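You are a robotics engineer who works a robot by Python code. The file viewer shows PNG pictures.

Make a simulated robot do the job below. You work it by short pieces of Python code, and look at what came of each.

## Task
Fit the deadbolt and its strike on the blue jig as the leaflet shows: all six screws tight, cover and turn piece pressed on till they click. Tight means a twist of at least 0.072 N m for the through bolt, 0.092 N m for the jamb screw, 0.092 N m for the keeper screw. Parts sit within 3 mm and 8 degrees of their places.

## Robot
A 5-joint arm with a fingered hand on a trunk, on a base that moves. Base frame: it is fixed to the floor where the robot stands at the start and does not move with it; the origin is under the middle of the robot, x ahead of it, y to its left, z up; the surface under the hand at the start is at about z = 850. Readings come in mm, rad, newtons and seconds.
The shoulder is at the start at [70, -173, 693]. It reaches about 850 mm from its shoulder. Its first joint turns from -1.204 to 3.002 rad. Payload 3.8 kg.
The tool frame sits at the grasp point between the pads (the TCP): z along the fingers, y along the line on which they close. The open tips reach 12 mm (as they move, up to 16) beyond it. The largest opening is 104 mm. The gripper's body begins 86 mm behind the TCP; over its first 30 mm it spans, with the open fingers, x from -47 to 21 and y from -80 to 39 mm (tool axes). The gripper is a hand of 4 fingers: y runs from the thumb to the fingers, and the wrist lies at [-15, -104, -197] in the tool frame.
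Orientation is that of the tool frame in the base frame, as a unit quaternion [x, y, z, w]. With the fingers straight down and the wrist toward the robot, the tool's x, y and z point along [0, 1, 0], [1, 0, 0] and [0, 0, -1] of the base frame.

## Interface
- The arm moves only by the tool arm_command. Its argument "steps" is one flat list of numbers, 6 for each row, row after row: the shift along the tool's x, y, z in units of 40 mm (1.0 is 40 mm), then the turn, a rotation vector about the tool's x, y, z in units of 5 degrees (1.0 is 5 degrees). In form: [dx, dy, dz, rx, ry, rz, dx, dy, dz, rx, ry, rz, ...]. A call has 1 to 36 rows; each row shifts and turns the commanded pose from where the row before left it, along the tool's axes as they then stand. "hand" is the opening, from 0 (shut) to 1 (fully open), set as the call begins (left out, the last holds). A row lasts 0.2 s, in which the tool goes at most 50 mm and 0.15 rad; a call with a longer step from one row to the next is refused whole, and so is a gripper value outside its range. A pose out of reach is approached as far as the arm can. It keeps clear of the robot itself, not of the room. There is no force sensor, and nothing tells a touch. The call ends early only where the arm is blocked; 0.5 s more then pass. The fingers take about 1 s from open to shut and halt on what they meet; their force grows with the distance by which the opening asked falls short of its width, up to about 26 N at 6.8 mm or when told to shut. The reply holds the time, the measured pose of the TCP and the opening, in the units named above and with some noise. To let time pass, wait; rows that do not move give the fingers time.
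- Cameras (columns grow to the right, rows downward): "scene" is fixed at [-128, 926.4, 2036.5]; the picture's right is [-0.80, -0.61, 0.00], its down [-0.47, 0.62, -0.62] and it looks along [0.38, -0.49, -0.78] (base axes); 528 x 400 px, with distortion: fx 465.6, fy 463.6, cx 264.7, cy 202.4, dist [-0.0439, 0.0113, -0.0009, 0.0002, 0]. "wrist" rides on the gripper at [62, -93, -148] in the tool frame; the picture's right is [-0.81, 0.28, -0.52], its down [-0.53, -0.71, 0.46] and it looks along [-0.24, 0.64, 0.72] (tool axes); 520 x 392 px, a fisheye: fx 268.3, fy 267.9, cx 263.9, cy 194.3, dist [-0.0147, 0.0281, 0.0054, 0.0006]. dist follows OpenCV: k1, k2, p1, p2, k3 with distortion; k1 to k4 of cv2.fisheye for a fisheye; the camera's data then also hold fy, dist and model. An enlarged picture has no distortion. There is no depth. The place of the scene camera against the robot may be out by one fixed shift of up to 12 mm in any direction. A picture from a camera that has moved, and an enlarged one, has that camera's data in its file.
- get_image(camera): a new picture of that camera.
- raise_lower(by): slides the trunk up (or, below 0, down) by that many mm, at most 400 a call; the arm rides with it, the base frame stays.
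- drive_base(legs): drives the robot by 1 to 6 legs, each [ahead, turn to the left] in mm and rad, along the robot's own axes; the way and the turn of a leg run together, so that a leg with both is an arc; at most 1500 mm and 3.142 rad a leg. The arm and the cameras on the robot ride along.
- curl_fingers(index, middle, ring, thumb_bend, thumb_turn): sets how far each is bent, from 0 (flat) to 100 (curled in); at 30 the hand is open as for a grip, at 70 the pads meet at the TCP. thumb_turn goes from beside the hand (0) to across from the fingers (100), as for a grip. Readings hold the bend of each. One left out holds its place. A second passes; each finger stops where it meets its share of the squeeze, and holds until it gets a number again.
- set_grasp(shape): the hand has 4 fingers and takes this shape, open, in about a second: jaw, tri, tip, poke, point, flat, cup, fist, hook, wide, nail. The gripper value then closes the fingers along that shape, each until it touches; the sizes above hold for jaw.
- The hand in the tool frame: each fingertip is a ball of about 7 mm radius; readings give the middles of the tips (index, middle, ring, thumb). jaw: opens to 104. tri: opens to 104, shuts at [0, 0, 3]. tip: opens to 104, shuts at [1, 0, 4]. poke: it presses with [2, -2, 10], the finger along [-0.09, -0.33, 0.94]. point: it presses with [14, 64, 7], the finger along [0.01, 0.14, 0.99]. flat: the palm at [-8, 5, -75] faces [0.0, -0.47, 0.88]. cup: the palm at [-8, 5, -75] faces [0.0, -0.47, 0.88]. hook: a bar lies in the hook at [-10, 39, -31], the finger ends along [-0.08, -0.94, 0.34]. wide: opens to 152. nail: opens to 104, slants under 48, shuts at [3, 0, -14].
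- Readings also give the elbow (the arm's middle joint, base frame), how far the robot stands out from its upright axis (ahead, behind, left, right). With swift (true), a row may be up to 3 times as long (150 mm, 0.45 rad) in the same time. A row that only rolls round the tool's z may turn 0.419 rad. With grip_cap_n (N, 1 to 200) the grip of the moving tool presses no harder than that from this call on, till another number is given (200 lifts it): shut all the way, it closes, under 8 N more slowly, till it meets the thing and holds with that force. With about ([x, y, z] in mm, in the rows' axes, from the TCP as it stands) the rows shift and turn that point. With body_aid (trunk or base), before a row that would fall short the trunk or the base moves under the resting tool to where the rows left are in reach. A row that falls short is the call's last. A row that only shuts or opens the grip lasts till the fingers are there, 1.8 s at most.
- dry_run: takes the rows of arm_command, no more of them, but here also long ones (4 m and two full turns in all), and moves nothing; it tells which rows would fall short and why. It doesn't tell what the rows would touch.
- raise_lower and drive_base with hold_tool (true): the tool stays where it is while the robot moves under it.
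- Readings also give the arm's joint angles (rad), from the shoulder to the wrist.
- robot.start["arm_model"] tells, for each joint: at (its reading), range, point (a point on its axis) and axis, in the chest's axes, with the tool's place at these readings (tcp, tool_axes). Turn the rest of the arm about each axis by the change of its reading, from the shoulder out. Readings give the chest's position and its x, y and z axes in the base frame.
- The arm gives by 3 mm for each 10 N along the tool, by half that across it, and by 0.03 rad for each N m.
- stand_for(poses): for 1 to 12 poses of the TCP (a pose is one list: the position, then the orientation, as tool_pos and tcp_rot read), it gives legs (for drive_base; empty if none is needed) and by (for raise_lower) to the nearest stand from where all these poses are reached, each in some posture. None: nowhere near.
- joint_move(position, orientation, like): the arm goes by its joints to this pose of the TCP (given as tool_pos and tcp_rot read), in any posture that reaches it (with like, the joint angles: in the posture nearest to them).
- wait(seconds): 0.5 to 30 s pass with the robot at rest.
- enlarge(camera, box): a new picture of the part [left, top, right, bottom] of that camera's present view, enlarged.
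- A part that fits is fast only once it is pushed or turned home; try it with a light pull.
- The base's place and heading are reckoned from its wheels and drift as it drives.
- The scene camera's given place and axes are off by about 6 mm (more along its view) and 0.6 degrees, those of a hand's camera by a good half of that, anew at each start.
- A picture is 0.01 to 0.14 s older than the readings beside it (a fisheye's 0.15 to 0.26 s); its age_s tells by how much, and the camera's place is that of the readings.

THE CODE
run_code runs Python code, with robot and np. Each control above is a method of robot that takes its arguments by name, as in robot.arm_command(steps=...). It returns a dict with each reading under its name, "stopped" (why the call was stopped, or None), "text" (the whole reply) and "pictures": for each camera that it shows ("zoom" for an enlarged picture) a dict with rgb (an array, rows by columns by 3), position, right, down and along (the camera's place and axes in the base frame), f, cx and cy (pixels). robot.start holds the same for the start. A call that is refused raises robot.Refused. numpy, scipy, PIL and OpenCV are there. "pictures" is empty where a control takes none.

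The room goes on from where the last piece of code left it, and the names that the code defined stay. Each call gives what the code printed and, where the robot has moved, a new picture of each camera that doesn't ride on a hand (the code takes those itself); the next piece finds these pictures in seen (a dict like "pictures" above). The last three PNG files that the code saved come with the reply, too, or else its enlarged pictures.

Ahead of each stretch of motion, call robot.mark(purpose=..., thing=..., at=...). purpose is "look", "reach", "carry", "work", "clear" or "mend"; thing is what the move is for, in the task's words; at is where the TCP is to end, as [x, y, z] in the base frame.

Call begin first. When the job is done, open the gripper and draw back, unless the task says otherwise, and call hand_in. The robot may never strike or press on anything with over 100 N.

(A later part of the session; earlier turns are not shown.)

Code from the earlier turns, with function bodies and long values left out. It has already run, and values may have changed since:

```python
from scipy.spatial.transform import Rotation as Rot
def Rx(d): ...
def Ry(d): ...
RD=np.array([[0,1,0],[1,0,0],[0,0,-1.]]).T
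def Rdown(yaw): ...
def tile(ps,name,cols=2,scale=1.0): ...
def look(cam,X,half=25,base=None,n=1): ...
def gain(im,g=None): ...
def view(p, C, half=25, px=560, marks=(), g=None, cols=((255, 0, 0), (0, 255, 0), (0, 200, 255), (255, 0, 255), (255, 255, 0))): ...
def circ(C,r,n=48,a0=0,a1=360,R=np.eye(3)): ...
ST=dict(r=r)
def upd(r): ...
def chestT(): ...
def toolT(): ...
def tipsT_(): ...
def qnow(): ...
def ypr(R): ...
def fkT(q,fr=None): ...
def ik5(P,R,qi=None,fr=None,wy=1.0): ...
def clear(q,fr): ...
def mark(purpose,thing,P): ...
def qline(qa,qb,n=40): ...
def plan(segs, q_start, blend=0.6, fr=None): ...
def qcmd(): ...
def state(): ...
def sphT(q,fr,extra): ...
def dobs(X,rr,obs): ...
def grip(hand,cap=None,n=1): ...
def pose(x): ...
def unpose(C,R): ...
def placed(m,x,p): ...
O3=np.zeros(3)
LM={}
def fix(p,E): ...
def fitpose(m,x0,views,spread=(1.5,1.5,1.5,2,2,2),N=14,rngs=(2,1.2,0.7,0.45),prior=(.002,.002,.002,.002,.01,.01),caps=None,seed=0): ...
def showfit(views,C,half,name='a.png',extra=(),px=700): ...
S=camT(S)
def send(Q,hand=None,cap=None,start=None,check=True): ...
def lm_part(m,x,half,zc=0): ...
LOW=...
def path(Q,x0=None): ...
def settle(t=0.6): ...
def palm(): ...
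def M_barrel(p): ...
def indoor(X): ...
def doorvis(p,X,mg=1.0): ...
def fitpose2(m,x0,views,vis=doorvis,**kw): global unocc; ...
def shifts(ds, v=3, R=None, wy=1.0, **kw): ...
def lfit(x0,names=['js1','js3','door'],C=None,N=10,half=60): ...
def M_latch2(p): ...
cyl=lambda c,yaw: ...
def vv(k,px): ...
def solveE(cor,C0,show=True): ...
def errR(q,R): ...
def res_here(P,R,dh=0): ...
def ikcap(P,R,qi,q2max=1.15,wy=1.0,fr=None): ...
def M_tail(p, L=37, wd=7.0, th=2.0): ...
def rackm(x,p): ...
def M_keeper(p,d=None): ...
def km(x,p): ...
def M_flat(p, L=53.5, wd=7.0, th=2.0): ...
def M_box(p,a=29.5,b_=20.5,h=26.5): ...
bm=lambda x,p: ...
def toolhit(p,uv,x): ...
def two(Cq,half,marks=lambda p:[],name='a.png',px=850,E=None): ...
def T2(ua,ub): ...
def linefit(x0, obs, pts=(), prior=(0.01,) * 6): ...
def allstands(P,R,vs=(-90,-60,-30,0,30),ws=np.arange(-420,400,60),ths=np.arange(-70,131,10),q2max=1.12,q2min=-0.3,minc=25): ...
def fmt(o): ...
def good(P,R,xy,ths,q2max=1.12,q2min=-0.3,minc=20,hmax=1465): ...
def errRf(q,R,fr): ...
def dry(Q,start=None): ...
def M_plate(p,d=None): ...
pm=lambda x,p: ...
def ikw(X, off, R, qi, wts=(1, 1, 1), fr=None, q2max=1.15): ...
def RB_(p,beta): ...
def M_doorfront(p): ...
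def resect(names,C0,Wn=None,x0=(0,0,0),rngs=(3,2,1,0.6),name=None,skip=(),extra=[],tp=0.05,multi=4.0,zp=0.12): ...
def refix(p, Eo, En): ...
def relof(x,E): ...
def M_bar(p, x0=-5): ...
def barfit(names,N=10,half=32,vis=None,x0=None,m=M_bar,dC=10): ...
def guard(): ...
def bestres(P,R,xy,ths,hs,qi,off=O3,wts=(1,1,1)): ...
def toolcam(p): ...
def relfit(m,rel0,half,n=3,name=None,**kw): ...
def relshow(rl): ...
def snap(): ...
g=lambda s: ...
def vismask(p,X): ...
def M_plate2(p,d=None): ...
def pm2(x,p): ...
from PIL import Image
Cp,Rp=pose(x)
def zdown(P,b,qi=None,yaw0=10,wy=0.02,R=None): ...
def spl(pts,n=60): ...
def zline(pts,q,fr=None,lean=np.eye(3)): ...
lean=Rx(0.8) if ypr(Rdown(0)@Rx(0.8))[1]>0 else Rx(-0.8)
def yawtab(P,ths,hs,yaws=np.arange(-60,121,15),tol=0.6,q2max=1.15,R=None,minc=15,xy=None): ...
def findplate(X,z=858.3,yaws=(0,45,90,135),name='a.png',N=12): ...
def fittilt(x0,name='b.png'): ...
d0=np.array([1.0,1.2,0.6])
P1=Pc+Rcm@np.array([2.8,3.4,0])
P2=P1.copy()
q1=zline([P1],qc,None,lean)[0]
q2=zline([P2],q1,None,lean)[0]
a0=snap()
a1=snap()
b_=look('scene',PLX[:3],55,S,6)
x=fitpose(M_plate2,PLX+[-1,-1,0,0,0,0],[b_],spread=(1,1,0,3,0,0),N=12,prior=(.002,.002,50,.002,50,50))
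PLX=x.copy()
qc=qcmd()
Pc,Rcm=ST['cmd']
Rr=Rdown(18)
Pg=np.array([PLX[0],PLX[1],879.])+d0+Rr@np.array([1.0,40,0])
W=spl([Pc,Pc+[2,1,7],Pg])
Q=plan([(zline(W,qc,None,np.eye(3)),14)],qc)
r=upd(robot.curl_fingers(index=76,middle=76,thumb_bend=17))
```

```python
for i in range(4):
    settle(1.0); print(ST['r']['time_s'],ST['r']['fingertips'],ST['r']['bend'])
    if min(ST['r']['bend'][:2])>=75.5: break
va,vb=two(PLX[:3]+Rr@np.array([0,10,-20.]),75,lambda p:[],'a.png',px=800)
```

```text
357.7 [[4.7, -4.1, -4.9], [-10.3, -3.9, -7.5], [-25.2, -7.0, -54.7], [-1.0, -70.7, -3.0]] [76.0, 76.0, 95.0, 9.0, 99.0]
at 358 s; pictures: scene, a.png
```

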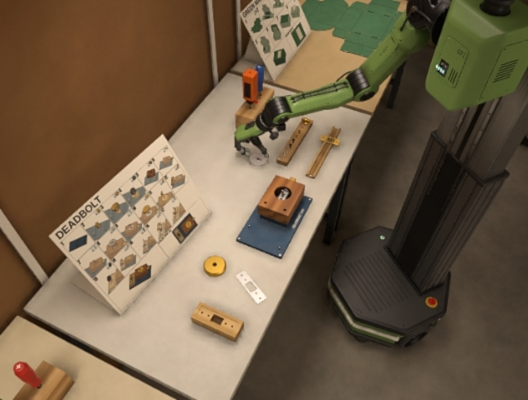

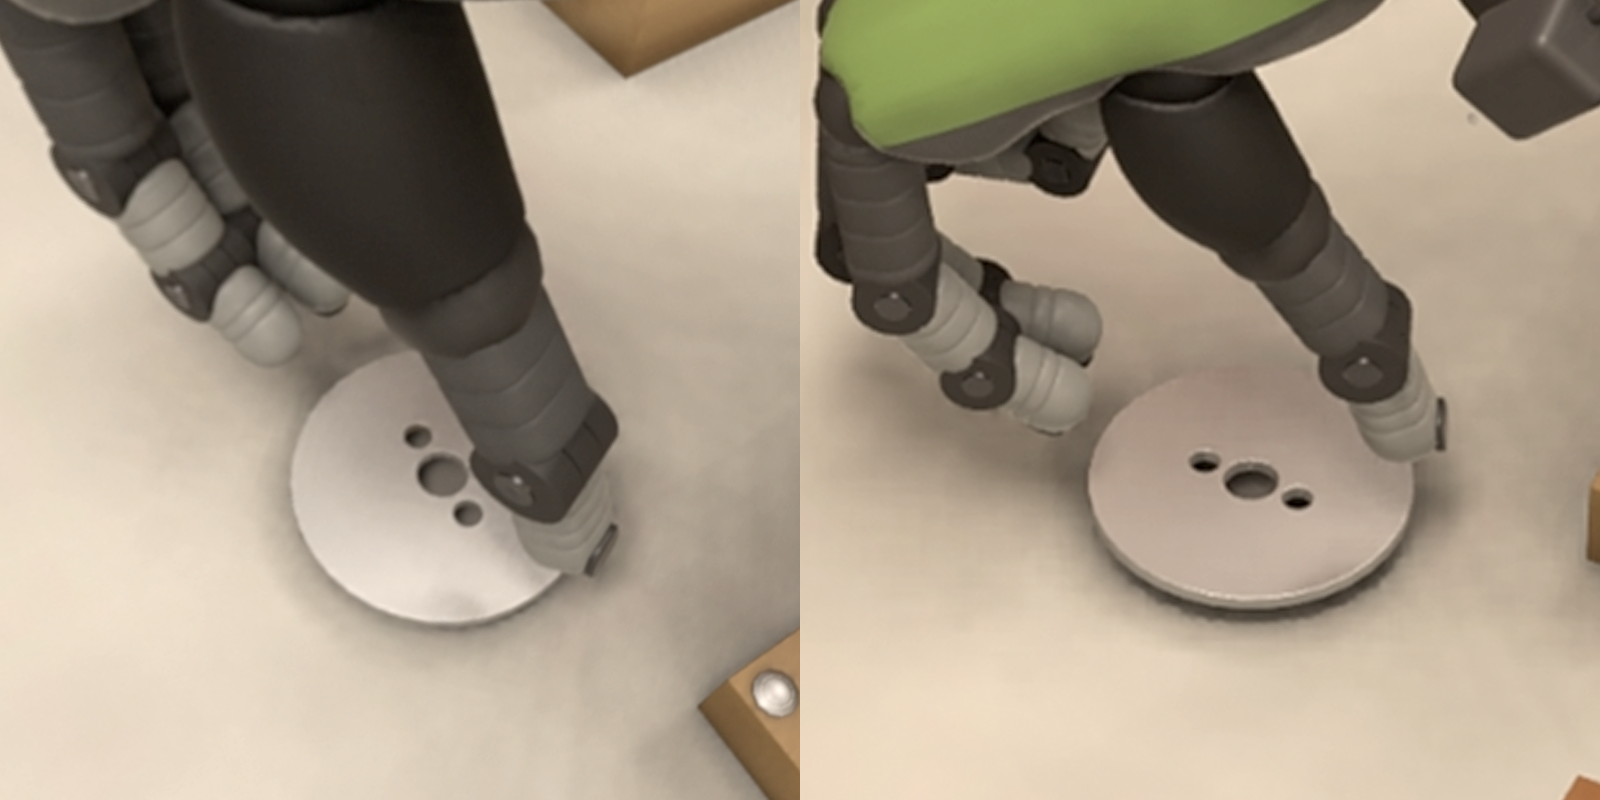

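```python
r=upd(robot.curl_fingers(index=77,thumb_bend=0)); print(r['time_s'],r['fingertips'],r['bend'])
settle(0.6); state(); print(ST['r']['fingertips'],ST['r']['bend'])
va,vb=two(PLX[:3]+Rr@np.array([0,10,-20.]),75,lambda p:[],'a.png',px=800)
```

```text
358.5 [[5.0, -8.0, -7.8], [-10.3, -3.9, -7.5], [-25.2, -7.0, -54.7], [-1.4, -77.9, -7.6]] [77.0, 76.0, 95.0, 0.0, 100.0]
t 359.1 tool [590.8  -74.5  880.25] ypr [15.66 -0.16 -0.01] gap 55.8 base [ -25.36 -238.66   50.17 1415.25]
[[5.0, -8.0, -7.8], [-10.3, -3.9, -7.5], [-25.2, -7.0, -54.7], [-2.4, -78.6, -7.6]] [77.0, 76.0, 95.0, 0.0, 100.0]
at 359 s; pictures: scene, a.png
```

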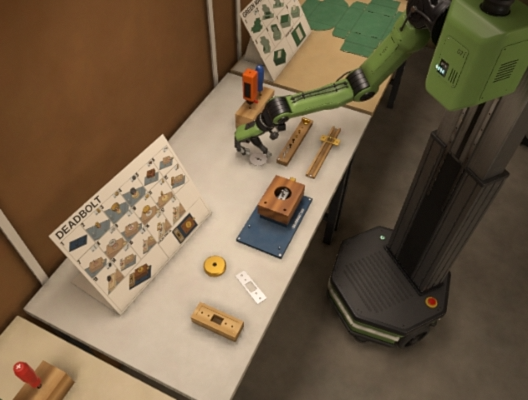

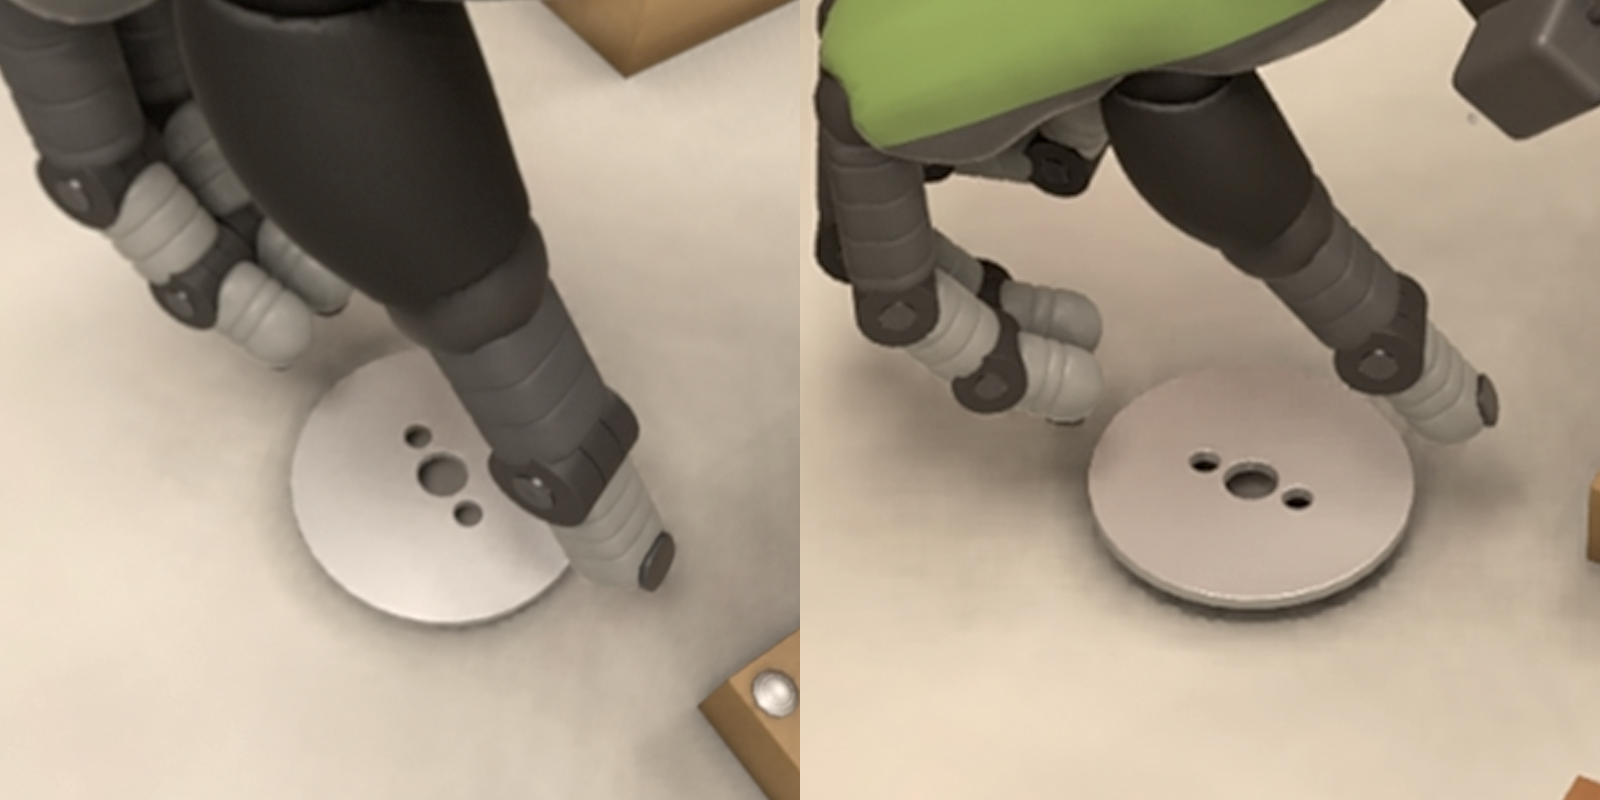

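```python
def leanq(X,off,beta,q,alpha=0.0,fr=None):
    # tool point `off` at X, hand leaned by beta (tool -x side down); yaw is what the arm gives
    Lm=Ry(beta)@Rx(alpha)
    for i in range(3):
        M=fkT(q,fr)[1]@(RD@Lm).T; y=np.degrees(np.arctan2(M[1,0]-M[0,1],M[0,0]+M[1,1]))
        q=ikw(np.asarray(X,float),np.asarray(off,float),Rdown(y)@Lm,q,wts=(1,1,0.03),fr=fr)
    return q,y
print((Rdown(0)@Ry(20)).round(2))
qc=qcmd(); q=qc; c,Rb=chestT()
for dh in (0,-40,40):
  q=qc
  for be in (0,6,12,18,21,24):
    q,y=leanq(PLX[:3]+Rdown(19)@np.array([-28,0,0]),[-27,-2,2],be,q,fr=(c+[0,0,dh],Rb)); print(dh,be,round(y,1),q.round(2),ypr(fkT(q,(c+[0,0,dh],Rb))[1]).round(1),clear(q,(c+[0,0,dh],Rb)))
```

```text
[[ 0.    1.    0.  ]
 [ 0.94  0.    0.34]
 [ 0.34  0.   -0.94]]
0 0 19.1 [ 0.02  0.37  1.49 -0.97  0.64] [19.1 -0.   0. ] (60, 'table')
0 6 10.5 [ 0.01  0.38  1.5  -0.97  0.83] [10.5 -1.1  5.9] (62, 'table')
0 12 3.5 [-0.01  0.39  1.51 -0.94  1.  ] [ 3.5 -0.7 11.9] (63, 'table')
0 18 -1.7 [-0.04  0.41  1.52 -0.88  1.16] [-1.7  0.5 17.7] (53, 'stand')
0 21 -3.6 [-0.06  0.42  1.52 -0.84  1.22] [-3.6  1.3 20.5] (48, 'stand')
0 24 -5.2 [-0.08  0.43  1.53 -0.8   1.29] [-5.2  2.1 23.2] (44, 'stand')
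-40 0 16.1 [ 0.02  0.4   1.63 -1.13  0.69] [16.1 -0.   0. ] (60, 'table')
-40 6 7.4 [ 0.01  0.41  1.63 -1.13  0.89] [ 7.4 -0.8  5.9] (62, 'table')
-40 12 0.4 [-0.01  0.43  1.65 -1.1   1.06] [ 0.4 -0.1 11.9] (62, 'stand')
-40 18 -4.7 [-0.05  0.45  1.66 -1.04  1.22] [-4.7  1.5 17.6] (52, 'stand')
-40 21 -6.6 [-0.07  0.46  1.67 -1.    1.29] [-6.6  2.3 20.4] (47, 'stand')
-40 24 -8.0 [-0.09  0.47  1.67 -0.96  1.35] [-8.   3.2 23.1] (44, 'stand')
40 0 21.7 [ 0.04  0.34  1.33 -0.81  0.58] [21.7 -0.   0. ] (60, 'table')
40 6 13.2 [ 0.04  0.35  1.33 -0.81  0.77] [13.2 -1.4  5.8] (62, 'table')
40 12 6.1 [ 0.02  0.36  1.34 -0.78  0.94] [ 6.1 -1.3 11.8] (63, 'table')
40 18 0.8 [-0.01  0.38  1.35 -0.72  1.09] [ 0.8 -0.2 17.7] (54, 'stand')
40 21 -1.3 [-0.03  0.38  1.35 -0.69  1.16] [-1.3  0.5 20.5] (49, 'stand')
40 24 -3.0 [-0.04  0.39  1.35 -0.64  1.22] [-3.   1.2 23.3] (45, 'stand')
at 359 s; pictures: scene
```

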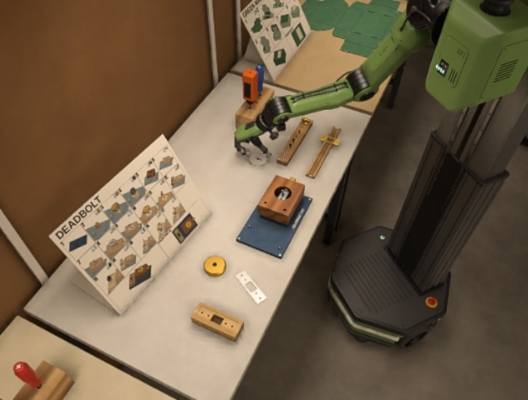

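```python
NC=np.array([-31.5,-1.5,1.5]); psi=-3.0; xd=Rdown(psi)[:,0]; yd=Rdown(psi)[:,1]
Xc=PLX[:3]-29*xd-1.5*yd
qc=qcmd(); qh,y=leanq(Xc+d0+[0,0,13],NC,20,qc); print(y,qh.round(2),fkT(qh)[0])
Q=plan([(qline(qc,qh,20),16)],qc); path(Q); print(dry(Q))
EXJ=[(6,43,4,9),(-11,43,4,9),(-28,43,0,9),(0,-44,3,9),(0,-52,-15,9),(-28,58,-25,10)]
for q in Q:
    X,rr=sphT(q,chestT(),EXJ); print(dobs(X[-6:],rr[-6:],{**LOW,'rack':([450,-350,850],[490.3,-106,870])}).round(0),(X[-6:,2]-rr[-6:]).min().round(0))
```

```text
-2.382225661842198 [-0.08  0.42  1.61 -0.91  1.2 ] [553.177 -88.573 884.083]
[[589.  -76.3 880.   14.5  -0.    1.1   0.4]
 [585.6 -77.7 879.6  12.7  -0.    3.    0.4]
 [582.2 -79.1 879.4  10.9   0.    4.9   0.4]
 [578.7 -80.4 879.4   9.1   0.1   6.8   0.4]
 [575.1 -81.8 879.6   7.3   0.1   8.8   0.4]
 [571.4 -83.  879.9   5.5   0.2  10.7   0.4]
 [567.6 -84.3 880.5   3.8   0.3  12.6   0.4]
 [563.7 -85.5 881.3   2.1   0.4  14.6   0.4]
 [559.7 -86.7 882.2   0.4   0.6  16.5   0.4]
 [555.7 -87.9 883.3  -1.4   0.7  18.4   0.4]
 [553.2 -88.6 884.1  -2.4   0.8  19.6   0.4]]
every row is in reach
[40. 44. 49.  9. 27. 73.] 867.0
[37. 40. 45.  8. 26. 69.] 867.0
[35. 37. 41.  8. 25. 65.] 866.0
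[32. 34. 37.  8. 25. 61.] 866.0
[29. 30. 33.  8. 25. 58.] 866.0
[27. 27. 28.  8. 26. 54.] 866.0
[24. 23. 24.  9. 27. 50.] 866.0
[22. 20. 20. 10. 27. 46.] 866.0
[20. 17. 16. 12. 25. 42.] 866.0
[18. 14. 12. 14. 25. 39.] 866.0
[18. 12. 10. 16. 24. 37.] 866.0
at 359 s; pictures: scene
```

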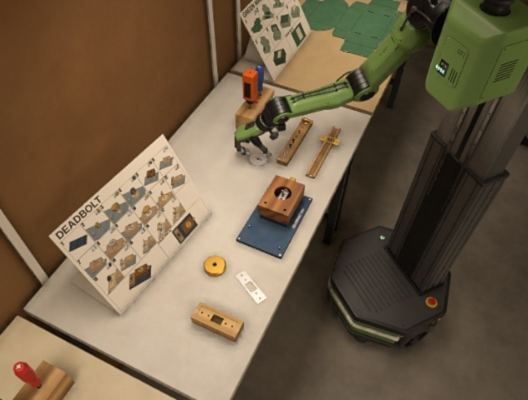

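```python
mark('mend','mounting plate',fkT(qh)[0])
r=upd(robot.set_grasp(shape='jaw'))
Q=plan([(qline(qc,qh,20),24)],qc); send(Q,hand=70/104,cap=10)
r=upd(robot.curl_fingers(ring=73.3)); print(r['time_s'],r['fingertips'],r['bend'])
for i in range(3):
    if ST['r']['bend'][2]>=73: break
    settle(0.5); print(ST['r']['time_s'],ST['r']['fingertips'],ST['r']['bend'])
state(); qc=qcmd(); print(ST['cmd'][0])
E=resect(['plate','js0','js1','door','rkA','rkB','rkC','bs2','ks2'],toolT()[0],None,(1,1,0.6),extra=palm()[:1],multi=3,name='b.png'); ST['E']=E
print((tipsT_()-E[1][:3]-PLX[:3])@Rdown(-2.4))
va,vb=two(PLX[:3]+[0,0,12],60,lambda p:[tipsT_()-E[1][:3]],'a.png',px=800)
```

```text
t 362.2 tool [552.63 -88.02 883.35] ypr [-2.35  0.67 19.77] gap 69.9 base [ -25.38 -238.76   50.17 1415.25]
363.5 [[6.2, 42.1, 3.8], [-11.4, 42.3, 4.9], [-30.0, 23.2, 0.2], [-0.1, -43.0, 3.0]] [43.0, 43.0, 58.0, 44.0, 99.0]
364.0 [[6.2, 42.1, 3.8], [-11.4, 42.3, 4.9], [-29.1, 16.8, -0.3], [-0.1, -43.0, 3.0]] [43.0, 43.0, 63.0, 44.0, 99.0]
364.5 [[6.2, 42.1, 3.8], [-11.4, 42.3, 4.9], [-28.2, 9.5, -2.0], [-0.1, -43.0, 3.0]] [43.0, 43.0, 70.0, 44.0, 99.0]
365.0 [[6.2, 42.1, 3.8], [-11.4, 42.3, 4.9], [-26.9, 3.3, -3.6], [-0.1, -43.0, 3.0]] [43.0, 43.0, 72.0, 45.0, 99.0]
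t 365.0 tool [553.71 -87.72 883.05] ypr [-2.35  0.76 19.83] gap 70.2 base [ -25.36 -238.66   50.17 1415.25]
[553.001 -88.837 883.989]
resect [ 1.78 -0.57  2.11  0.02  0.02 -0.51] scores [0.61, 0.58, 0.58, 0.57] {'plate': 0.53, 'js0': 0.68}
[[  9.888  41.425 -21.181]
 [ -6.241  41.635 -14.053]
 [-23.766   2.656 -16.696]
 [  3.613 -43.669 -19.832]]
at 365 s; pictures: scene, b.png, a.png
```

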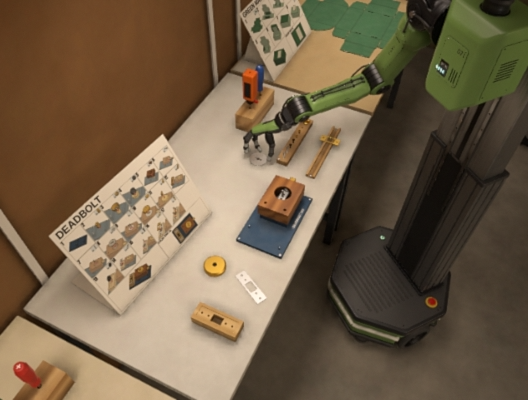

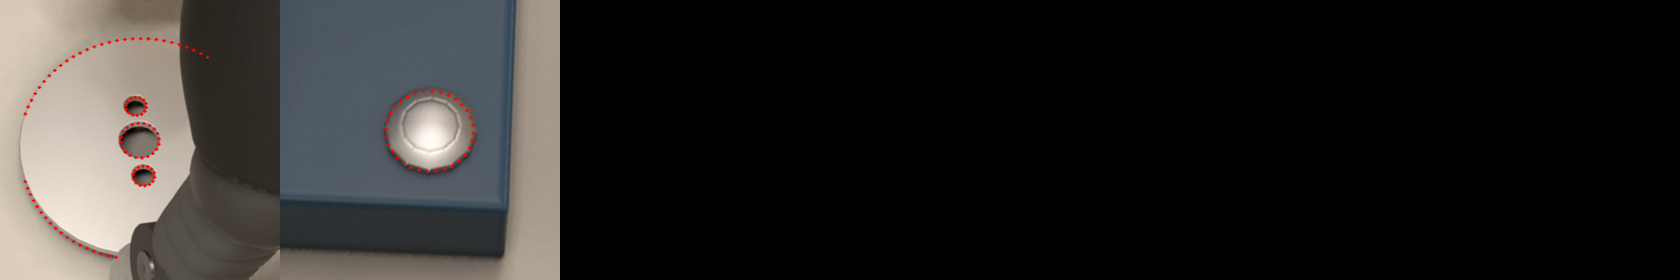

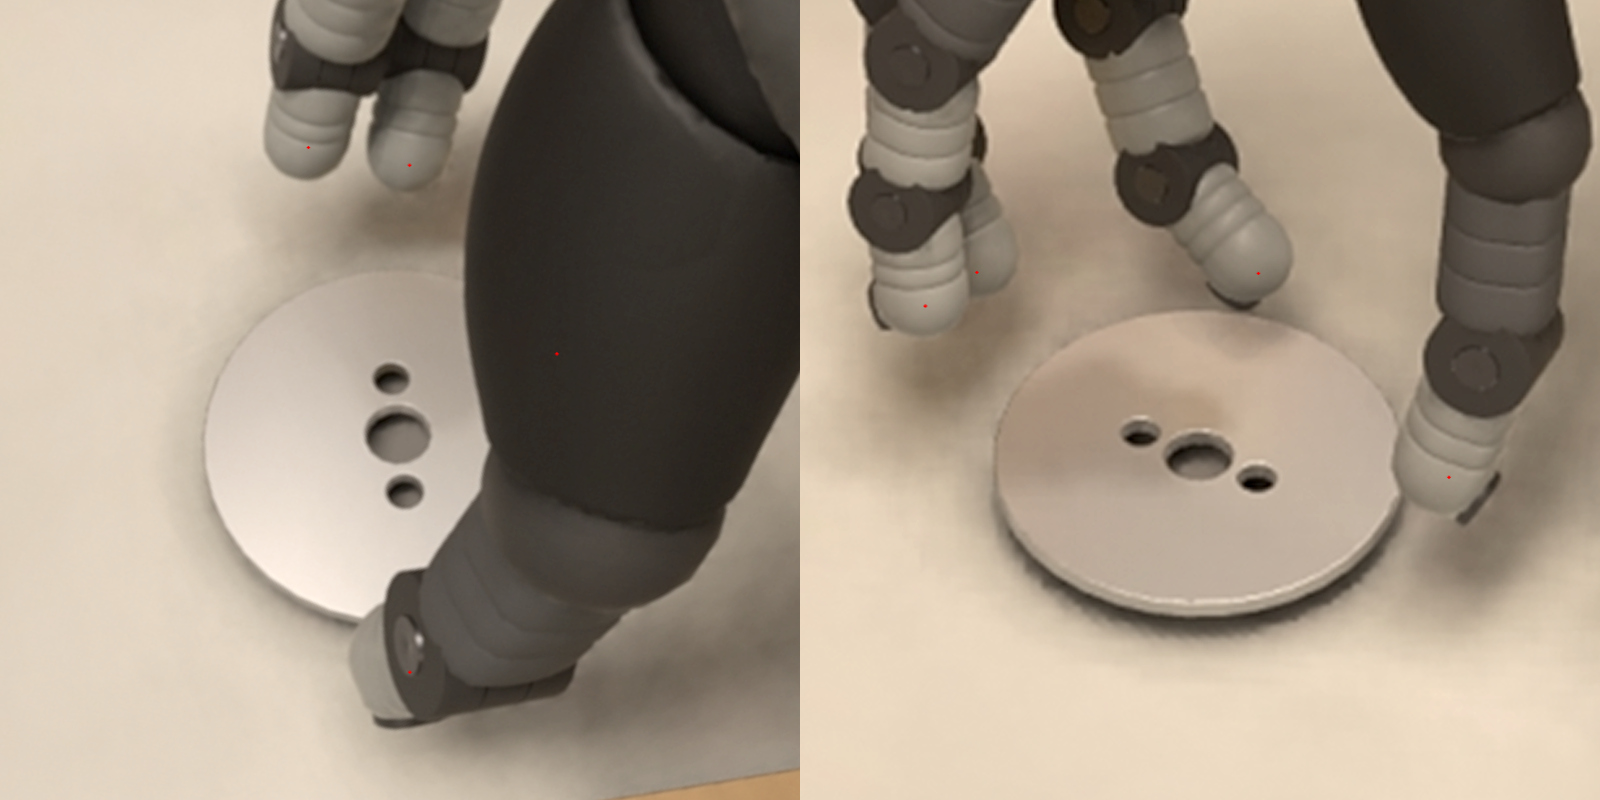

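```python
def leanshift(ds,beta=20,v=3,off=NC,**kw):
    Pc,Rc_=ST['cmd']; q=ik5(Pc,Rc_,qnow()); X=Pc+Rc_@off; Q=[]
    for d in ds:
        d=np.asarray(d,float); n=max(int(np.ceil(np.linalg.norm(d)/v)),1)
        for i in range(n): X=X+d/n; q,y=leanq(X,off,beta,q); Q.append(q)
    return send(np.array(Q),**kw)
mark('work','mounting plate',ST['cmd'][0]-[0,0,14])
leanshift([-0.8*xd-[0,0,10],[0,0,-4]],v=5); settle(0.5); print(ST['cmd'][0],ST['r']['fingertips'],ST['r']['bend'])
va,vb=two(PLX[:3]+[0,0,6],55,lambda p:[],'a.png',px=800)
C=PLX[:3]-29*xd; b2=look('scene',C,22,S,6); ring_=placed(lambda p:circ([0,0,0],31,120),PLX,b_)[0]; ring2=placed(lambda p:circ([0,0,0],26.5,120),PLX,b_)[0]
tile([view(b2,C,16,700,marks=[ring_,ring2])],'b.png',1)
```

```text
t 366.1 tool [552.28 -88.76 869.95] ypr [-1.61  0.38 19.79] gap 70.2 base [ -25.5  -238.83   50.17 1415.25]
[552.522 -89.597 869.987] [[6.2, 42.1, 3.8], [-11.4, 42.3, 4.9], [-26.5, 0.3, -4.7], [-0.1, -43.0, 3.0]] [43.0, 43.0, 73.0, 45.0, 99.0]
at 367 s; pictures: scene, a.png, b.png
```

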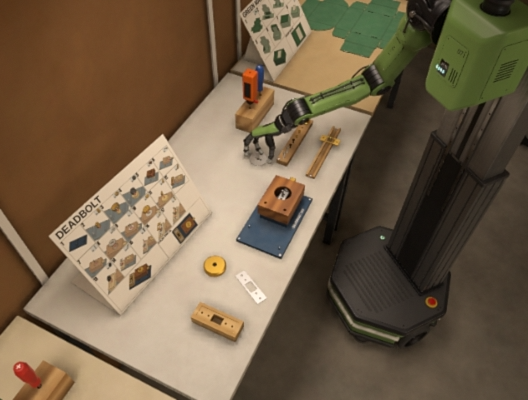

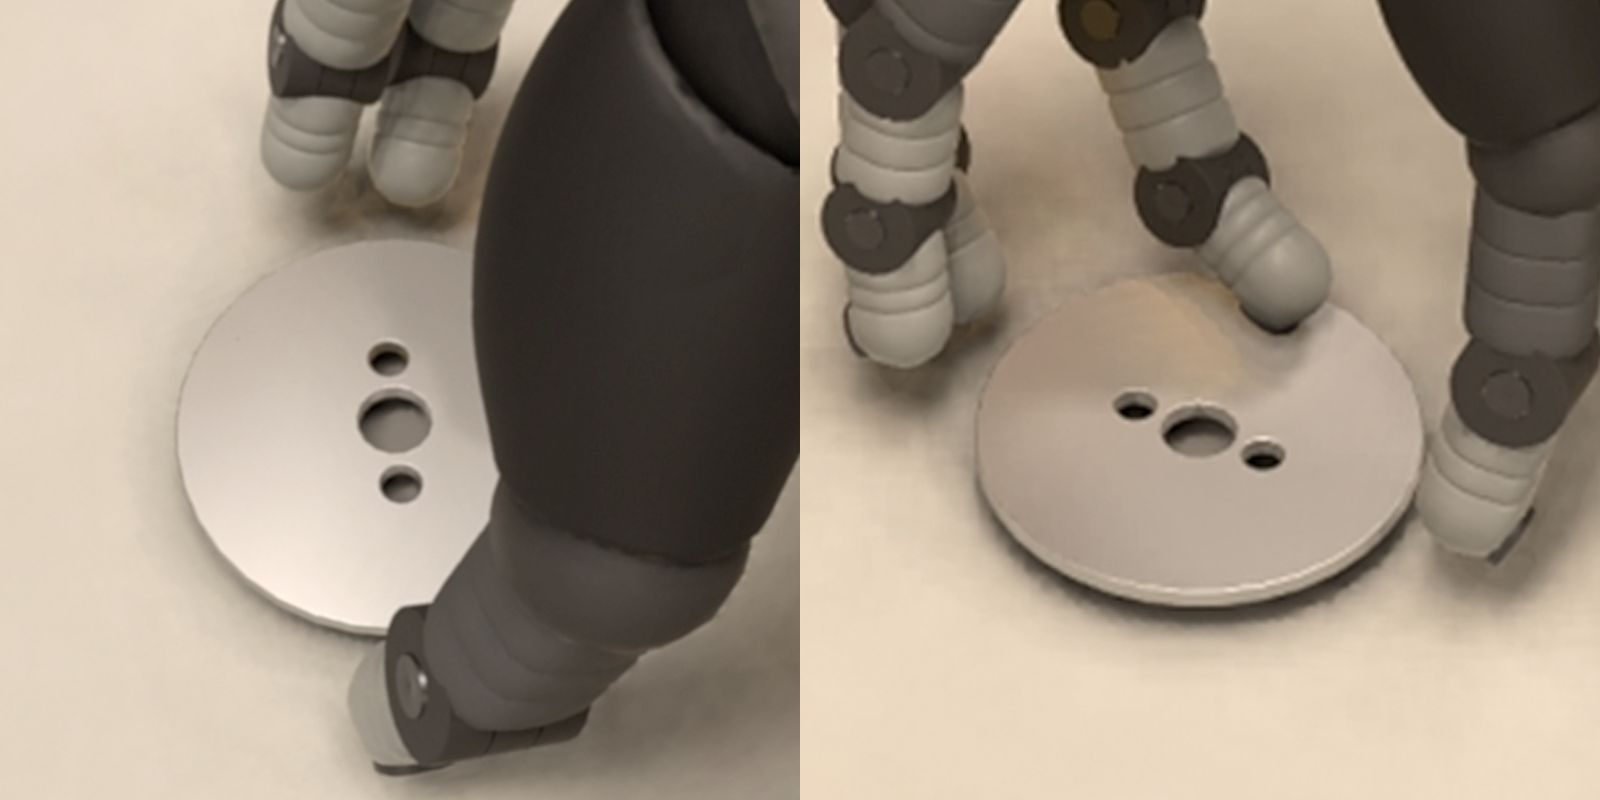

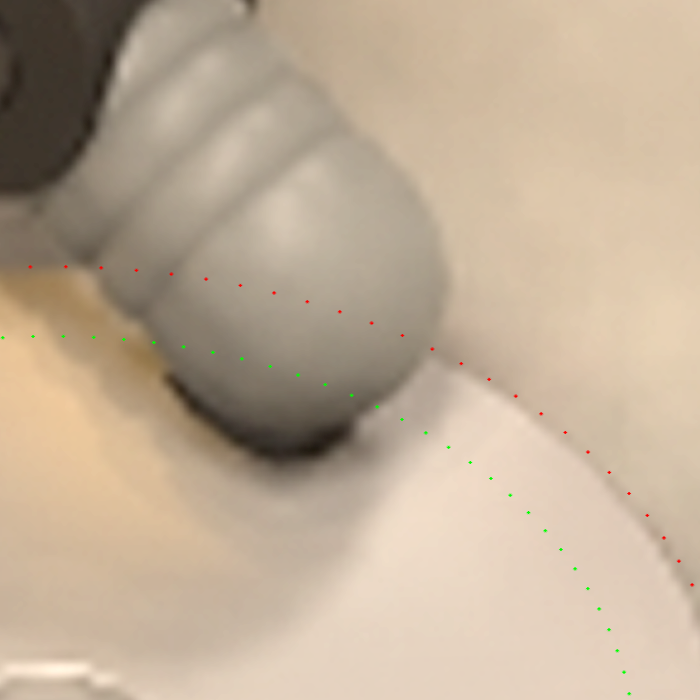

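```python
leanshift([-1.3*xd-[0,0,1.5],-0.7*xd-[0,0,4.5],-3.0*xd-[0,0,3],O3+1e-3],v=1.6); print(ST['cmd'][0],ST['r']['fingertips'],ST['r']['bend'])
va,vb=two(PLX[:3]+[0,0,6],55,lambda p:[],'a.png',px=800)
```

```text
t 368.9 tool [553.58 -93.51 865.65] ypr [-0.95  0.89 19.57] gap 70.2 base [ -26.2  -238.8    50.18 1416.15]
[552.188 -94.584 860.988] [[6.2, 42.1, 3.8], [-10.0, 42.9, 3.7], [-26.8, -2.6, -7.6], [-0.1, -43.0, 3.0]] [43.0, 43.0, 75.0, 45.0, 99.0]
at 369 s; pictures: scene, a.png
```

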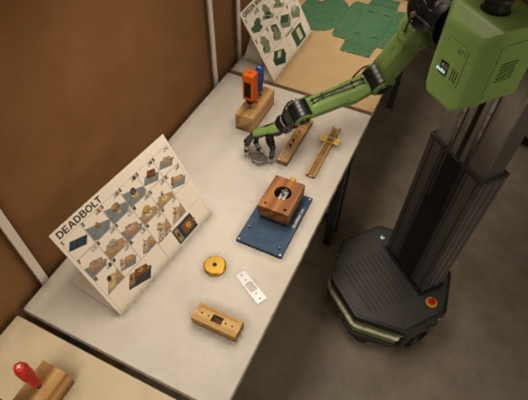

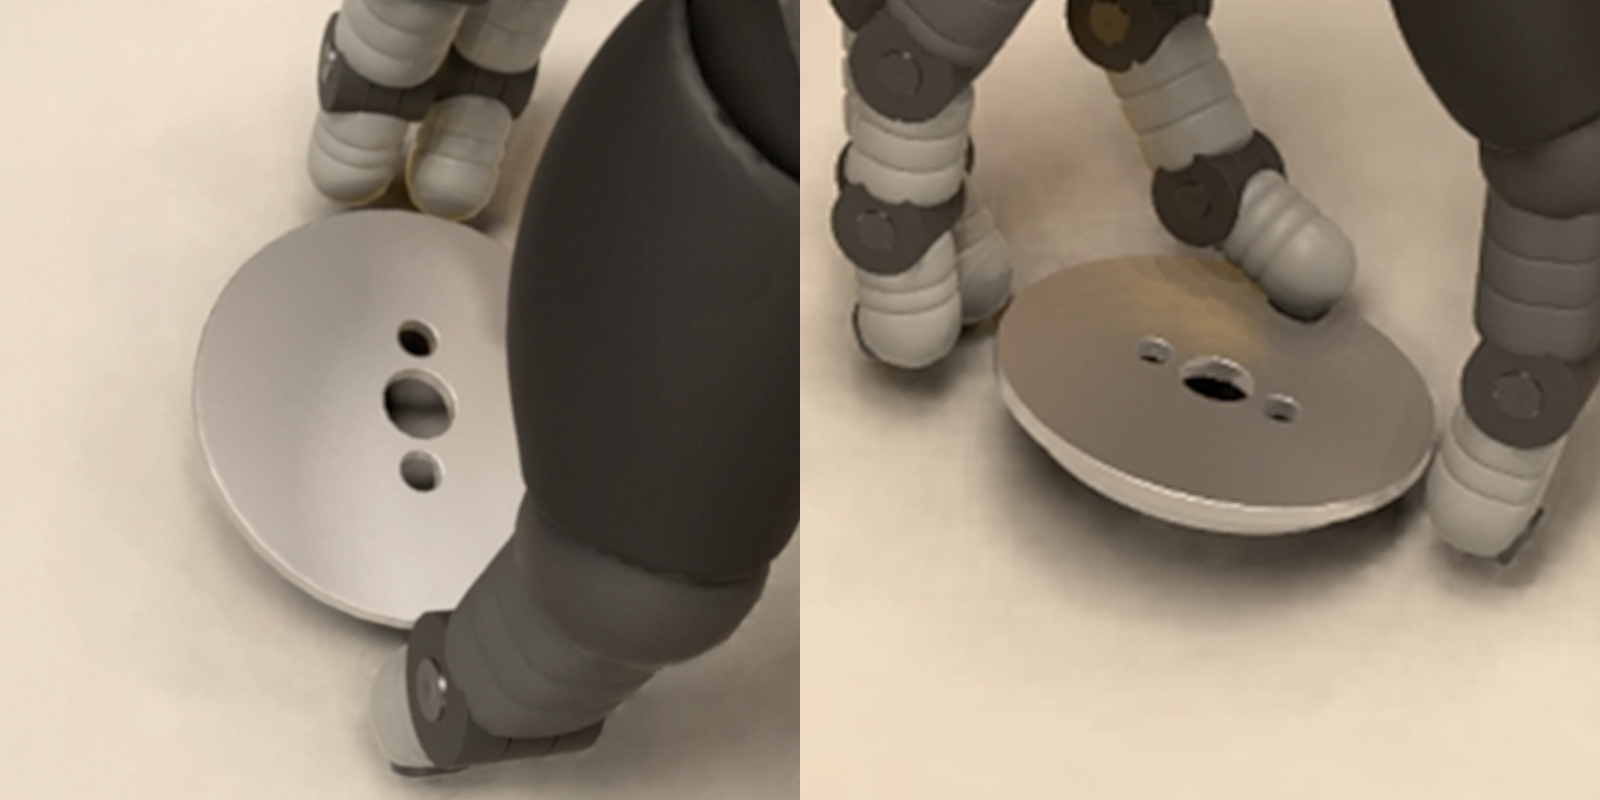

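```python
E=resect(['js0','js1','door','rkA','rkB','rkC','bs2','ks2'],toolT()[0],None,(1.5,-0.3,1.2),extra=palm()[:1],multi=2); ST['E']=E
C=PLX[:3]+[0,-2,6]; b_=look('scene',C,55,S,6); a_=fix(look('wrist',C+E[1][:3],55,None,3),E)
def tiltx(x,az,th):
    # plate at x tipped by th about its boss edge at azimuth az
    u=np.array([np.cos(np.radians(az)),np.sin(np.radians(az)),0]); Pv=np.r_[x[:2],850]+26.5*u; Rt=Rot.from_rotvec(np.cross([0,0,1],u)*np.radians(th)).as_matrix(); C,R=pose(x); return unpose(Pv+Rt@(C-Pv),Rt@R)
x0=tiltx(PLX,-95,13); print(x0)
x=fitpose(M_plate2,x0,[b_],spread=(1,1,1,3,3,3),N=20,prior=(.03,.03,.03,.002,.002,.002)); xs=x
showfit([b_,a_],C,45,'b.png')
Cp,Rp=pose(xs); print('boss low',(Cp+Rp@np.array([0,0,-8.3]))[2]-26.5*np.sin(np.arccos(Rp[2,2])),'tilt',np.degrees(np.arccos(Rp[2,2])))
for t in tipsT_()-E[1][:3]:
    l=Rp.T@(t-Cp); print(l.round(1),np.hypot(*l[:2]).round(1),t[2].round(1))
print((toolT()[1].T@(Cp-toolT()[0]+E[1][:3])).round(1))
```

```text
resect [ 1.79  2.86 -1.57 -0.01 -0.01 -0.1 ] scores [0.54, 0.53, 0.53, 0.53] {'js0': 0.68, 'rkA': 0.41}
[552.262 -92.428 864.048  -2.972  12.953  -1.123]
  score 0.535 [551.69 -92.83 865.65  -0.67  14.61  -6.14]
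  score 0.527 [551.53 -92.46 866.11  -0.21  14.35  -6.23]
  score 0.526 [551.51 -92.68 865.98  -0.24  14.68  -6.54]
Traceback (most recent call last):
  File "code269", line 8, in <module>
    showfit([b_,a_],C,45,'b.png')
    ~~~~~~~^^^^^^^^^^^^^^^^^^^^^^
  File "code43", line 20, in showfit
    def showfit(views,C,half,name='a.png',extra=(),px=700): tile([view(p,C,half,px,marks=[ST['mod'](p)[0]]+list(extra)) for p in views],name,len(views))
                                                                                          ~~~~~~~~~^^^
  File "code43", line 19, in <lambda>
    x=out[0][1]; ST['mod']=lambda p,x=x:mod(x,p); return x
                                        ~~~^^^^^
  File "code43", line 11, in mod
    def mod(x,p): X,Tn=placed(m,x,p); k=ms[id(p)]; return X[k],Tn[k]
                                        ~~^^^^^^^
KeyError: 139742440476544
at 369 s; pictures: 3034_zoom.png, 3035_zoom.png, 3036_zoom.png
```

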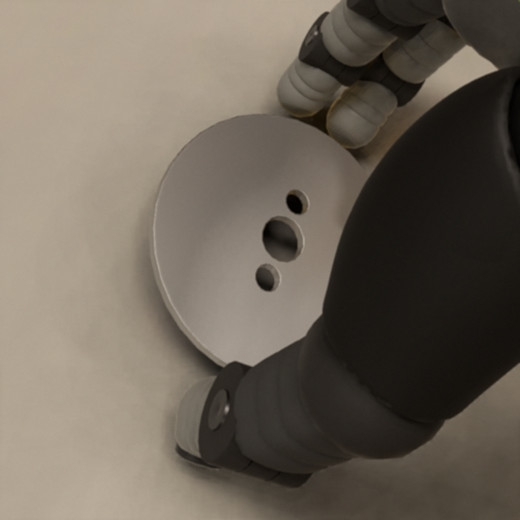

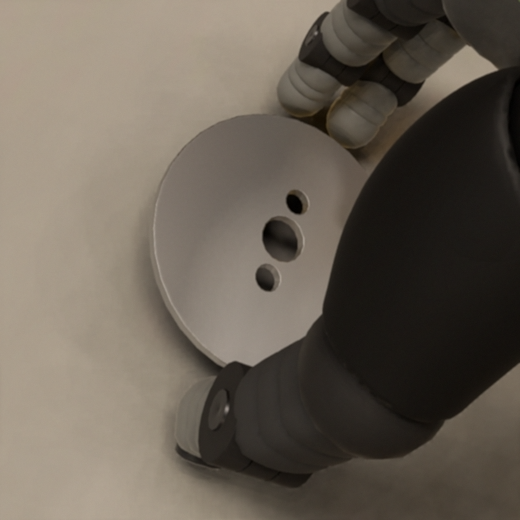

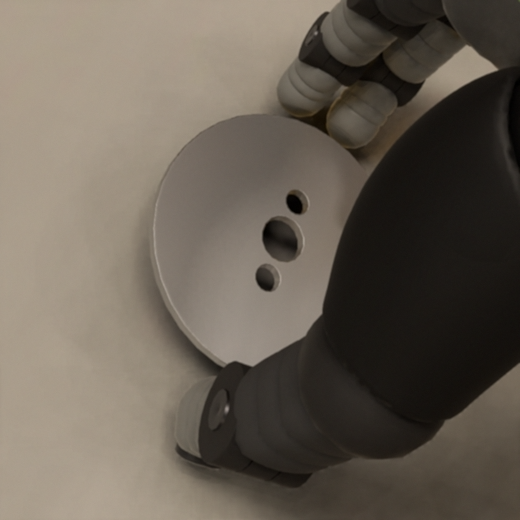

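```python
def inhand(x0,name='b.png',N=16,spread=(1.5,1.5,1.5,3,3,3)):
    a_=look('wrist',np.array(x0[:3]),55,None,3)
    x=fitpose(M_plate2,x0,[a_],spread=spread,N=N,prior=(.002,)*6); showfit([a_],np.array(x[:3]),45,name)
    P,R=toolT(); Cp,Rp=pose(x); print('centre in tool',(R.T@(Cp-P)).round(1),'normal in tool',np.degrees(R.T@Rp[:,2])[:2].round(1))
    for t in tipsT_():
        l=Rp.T@(t-Cp); print('  tip z %.1f r %.1f'%(l[2],np.hypot(*l[:2])),end='')
    print(); return x,(R.T@(Cp-P),R.T@Rp)
xw,rel=inhand(xs+[1.5,0,1,0,0,0])
Cp,Rp=pose(xs); print('scene: boss low',(Cp+Rp@np.array([0,0,-8.3]))[2]-26.5*np.sin(np.arccos(Rp[2,2])),'tilt',np.degrees(np.arccos(Rp[2,2])))
for t in tipsT_()-[1,0,0.8]:
    l=Rp.T@(t-Cp); print(l.round(1),np.hypot(*l[:2]).round(1),t[2].round(1))
```

```text
score 0.648 [553.73 -92.98 866.01  -2.99  16.52  -5.61]
  score 0.647 [553.91 -92.99 865.72  -3.15  16.59  -5.75]
  score 0.640 [553.85 -92.99 865.71  -2.91  16.86  -5.81]
centre in tool [ 0.6  0.1 -0.2] normal in tool [ 3.4 -4.8]
  tip z -7.1 r 41.9  tip z -8.0 r 43.5  tip z 6.0 r 27.9  tip z 0.4 r 43.3
scene: boss low 850.4417016825057 tilt 15.82274416599917
[42.5  5.5 -7.8] 42.8 863.8
[ 43.1 -10.6  -9.3] 44.4 858.4
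[ -1.4 -28.2   4.6] 28.3 862.8
[-42.3  -0.5   0.3] 42.3 861.6
at 369 s; pictures: b.png
```

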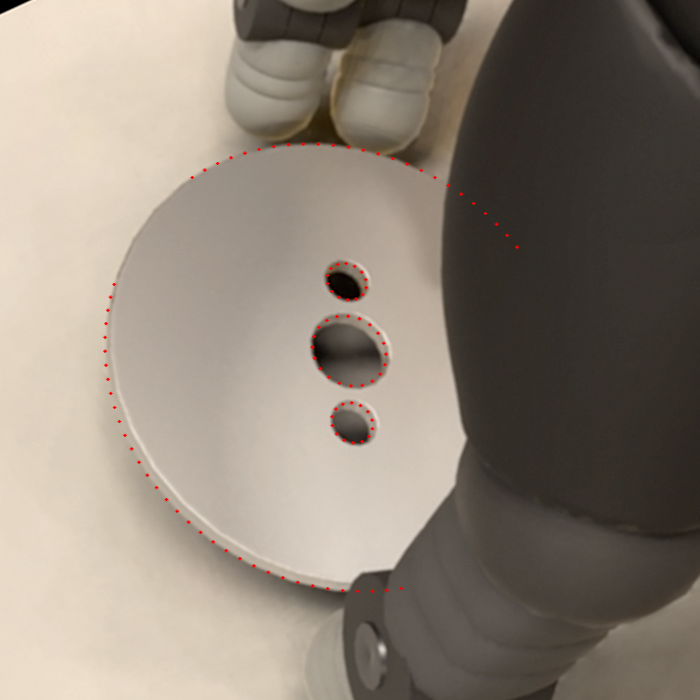

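```python
print(ypr(Rdown(0)@Ry(20)@Rx(1.8)), (Rdown(0)@Ry(20)@Rx(1.8))@np.array([0,-43,3.]), (Rdown(0)@Ry(20))@np.array([0,-43,3.]))
sg=1 if ((Rdown(0)@Ry(20)@Rx(1.8))@np.array([0,-43,3.]))[2]<((Rdown(0)@Ry(20))@np.array([0,-43,3.]))[2] else -1
Pc,Rc_=ST['cmd']; q=ik5(Pc,Rc_,qnow()); off=np.array([-10,25,3.]); X=Pc+Rc_@off; Q=[]
for a in (0.9,1.8):
    q,y=leanq(X,off,20,q,alpha=sg*a); Q.append(q); print(y)
send(np.array(Q))
r=upd(robot.curl_fingers(index=54,middle=54)); print(r['time_s'],r['fingertips'],r['bend'])
xw,rel=inhand(xw)
va,vb=two(PLX[:3]+[0,0,6],55,lambda p:[],'a.png',px=800)
```

```text
[ 0.317 -1.8   19.587] [-43.073   0.564  -1.548] [-43.      1.026  -2.819]
0.17395157645131765
1.702799297075628
t 369.7 tool [553.17 -95.06 864.15] ypr [ 1.78  1.62 19.56] gap 70.2 base [ -26.14 -239.01   50.16 1416.15]
371.3 [[6.4, 25.6, 4.2], [-10.9, 39.7, 2.9], [-25.4, -4.1, -9.8], [-0.1, -43.0, 3.0]] [56.0, 45.0, 75.0, 46.0, 99.0]
  score 0.239 [552.14 -90.43 870.72 -22.34   7.82   4.49]
  score 0.229 [546.08 -91.45 880.46 -23.39  -5.15  11.96]
  score 0.222 [549.88 -91.31 875.15  -8.06  12.1    6.99]
centre in tool [ 6.2 -1.2 -4.6] normal in tool [12.   6.4]
  tip z -5.5 r 27.6  tip z -6.2 r 44.5  tip z -1.9 r 32.1  tip z -13.4 r 40.8
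at 371 s; pictures: scene, b.png, a.png
```

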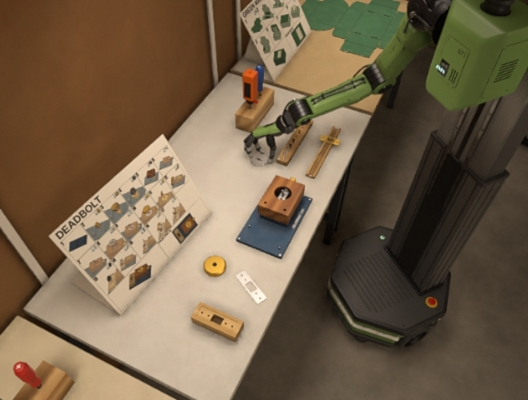

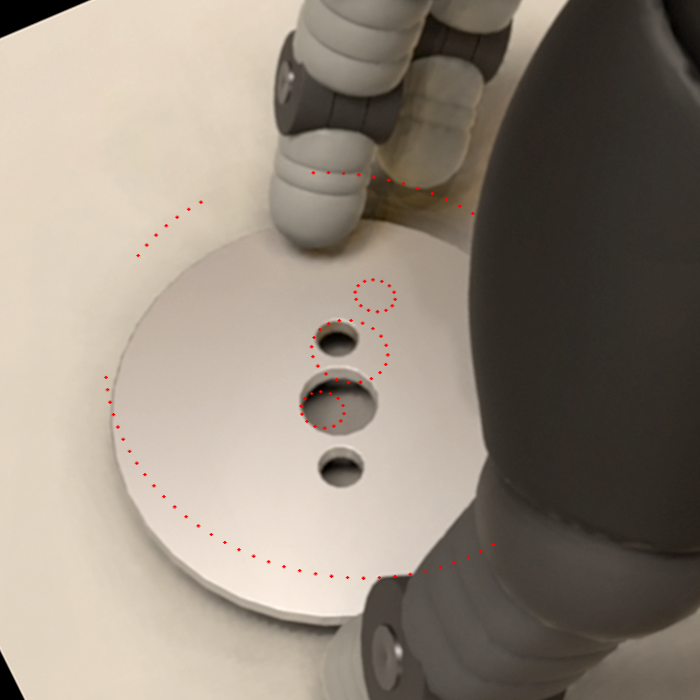

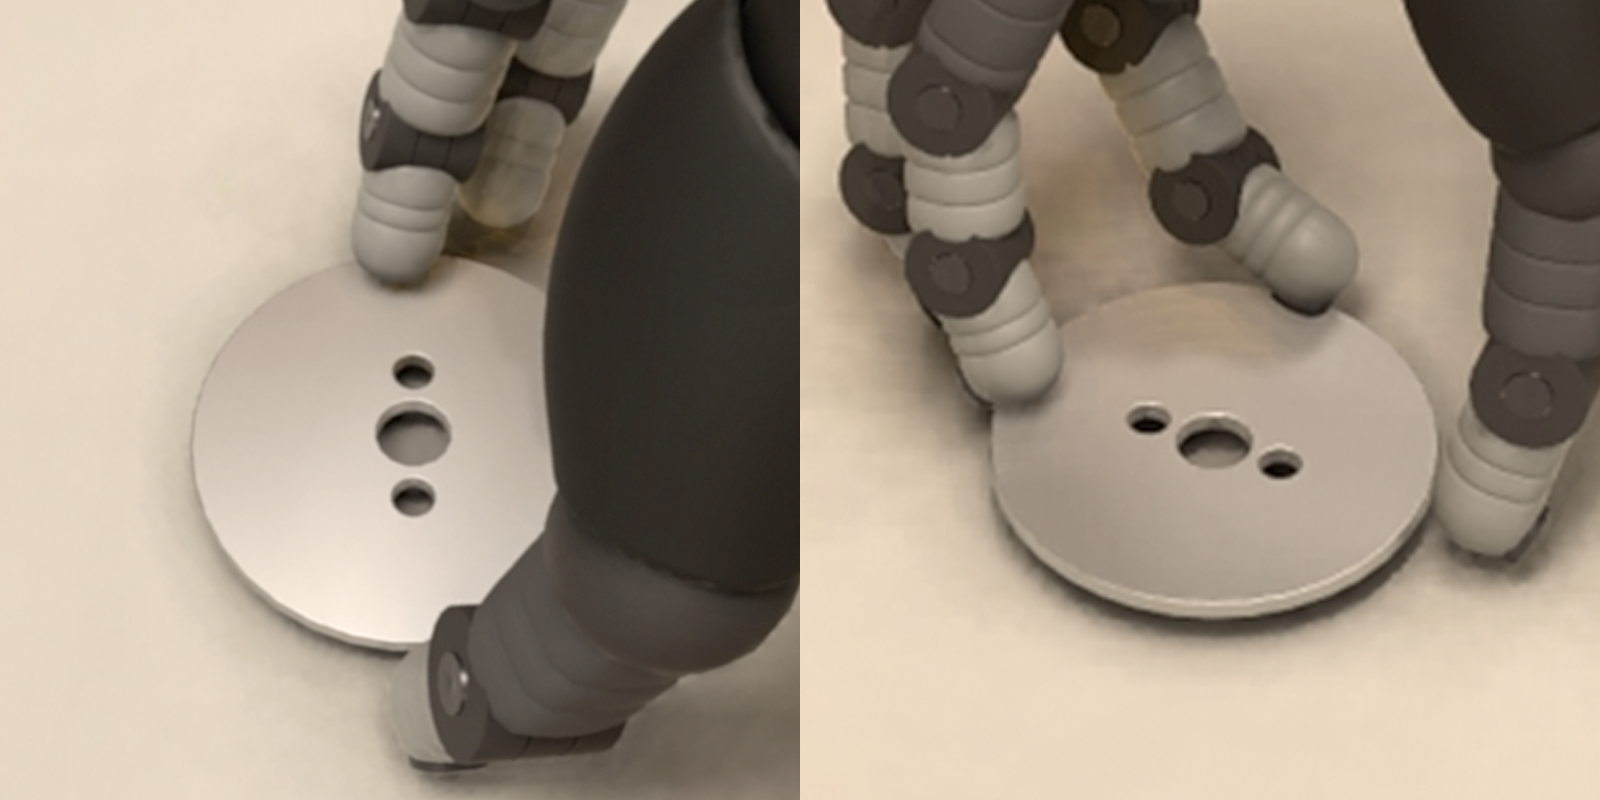

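```python
qc=qcmd(); Pc,Rc_=ST['cmd']
q1,y=leanq(Pc+[0,0,14],O3,19,qc,alpha=-1.5)
Pg=np.array([550.8,-87.6,884.])+d0
q2,y=leanq(Pg,O3,0,q1,alpha=-1.0); print(y)
Q=plan([(qline(qc,q1,5),9),(qline(q1,q2,20),24)],qc); path(Q)
mark('mend','mounting plate',Pg)
send(Q)
r=upd(robot.set_grasp(shape='nail'))
b_=look('scene',PLX[:3],55,S,6)
x=fitpose(M_plate2,[550.8,-87.6,858.3,-3,0,0],[b_],spread=(1.5,1.5,0,6,0,0),N=14,prior=(.002,.002,50,.002,50,50)); PLX=x.copy(); LM['plate']=lm_part(M_plate2,PLX,36)
showfit([b_],PLX[:3],60,'a.png'); state()
```

```text
19.56139739334284
[[552.6 -95.8 867.3   1.    1.2  19.1   0.4]
 [552.5 -95.4 873.    1.4   1.1  18.1   0.4]
 [552.5 -94.1 874.7   3.5   0.9  15.9   0.4]
 [552.4 -92.5 875.9   6.4   0.7  13.    0.4]
 [552.3 -91.  877.5   9.4   0.6  10.    0.4]
 [552.2 -89.6 879.3  12.4   0.6   7.1   0.4]
 [552.  -88.2 881.3  15.4   0.7   4.2   0.4]
 [551.9 -86.9 883.5  18.3   0.8   1.5   0.4]
 [551.8 -86.4 884.6  19.6   0.9   0.3   0.4]]
t 373.4 tool [551.59 -86.59 884.85] ypr [19.67  1.11  0.41] gap 56.3 base [ -25.24 -238.58   50.17 1415.55]
  score 0.703 [549.75 -88.89 858.3    0.34   0.     0.  ]
  score 0.702 [549.79 -88.87 858.3    0.3    0.     0.  ]
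  score 0.701 [549.78 -88.88 858.3    0.01   0.     0.  ]
t 374.3 tool [551.29 -86.53 884.75] ypr [19.67  1.02  0.48] gap 93.9 base [ -25.38 -238.76   50.17 1415.55]
at 378 s; pictures: scene, a.png
```

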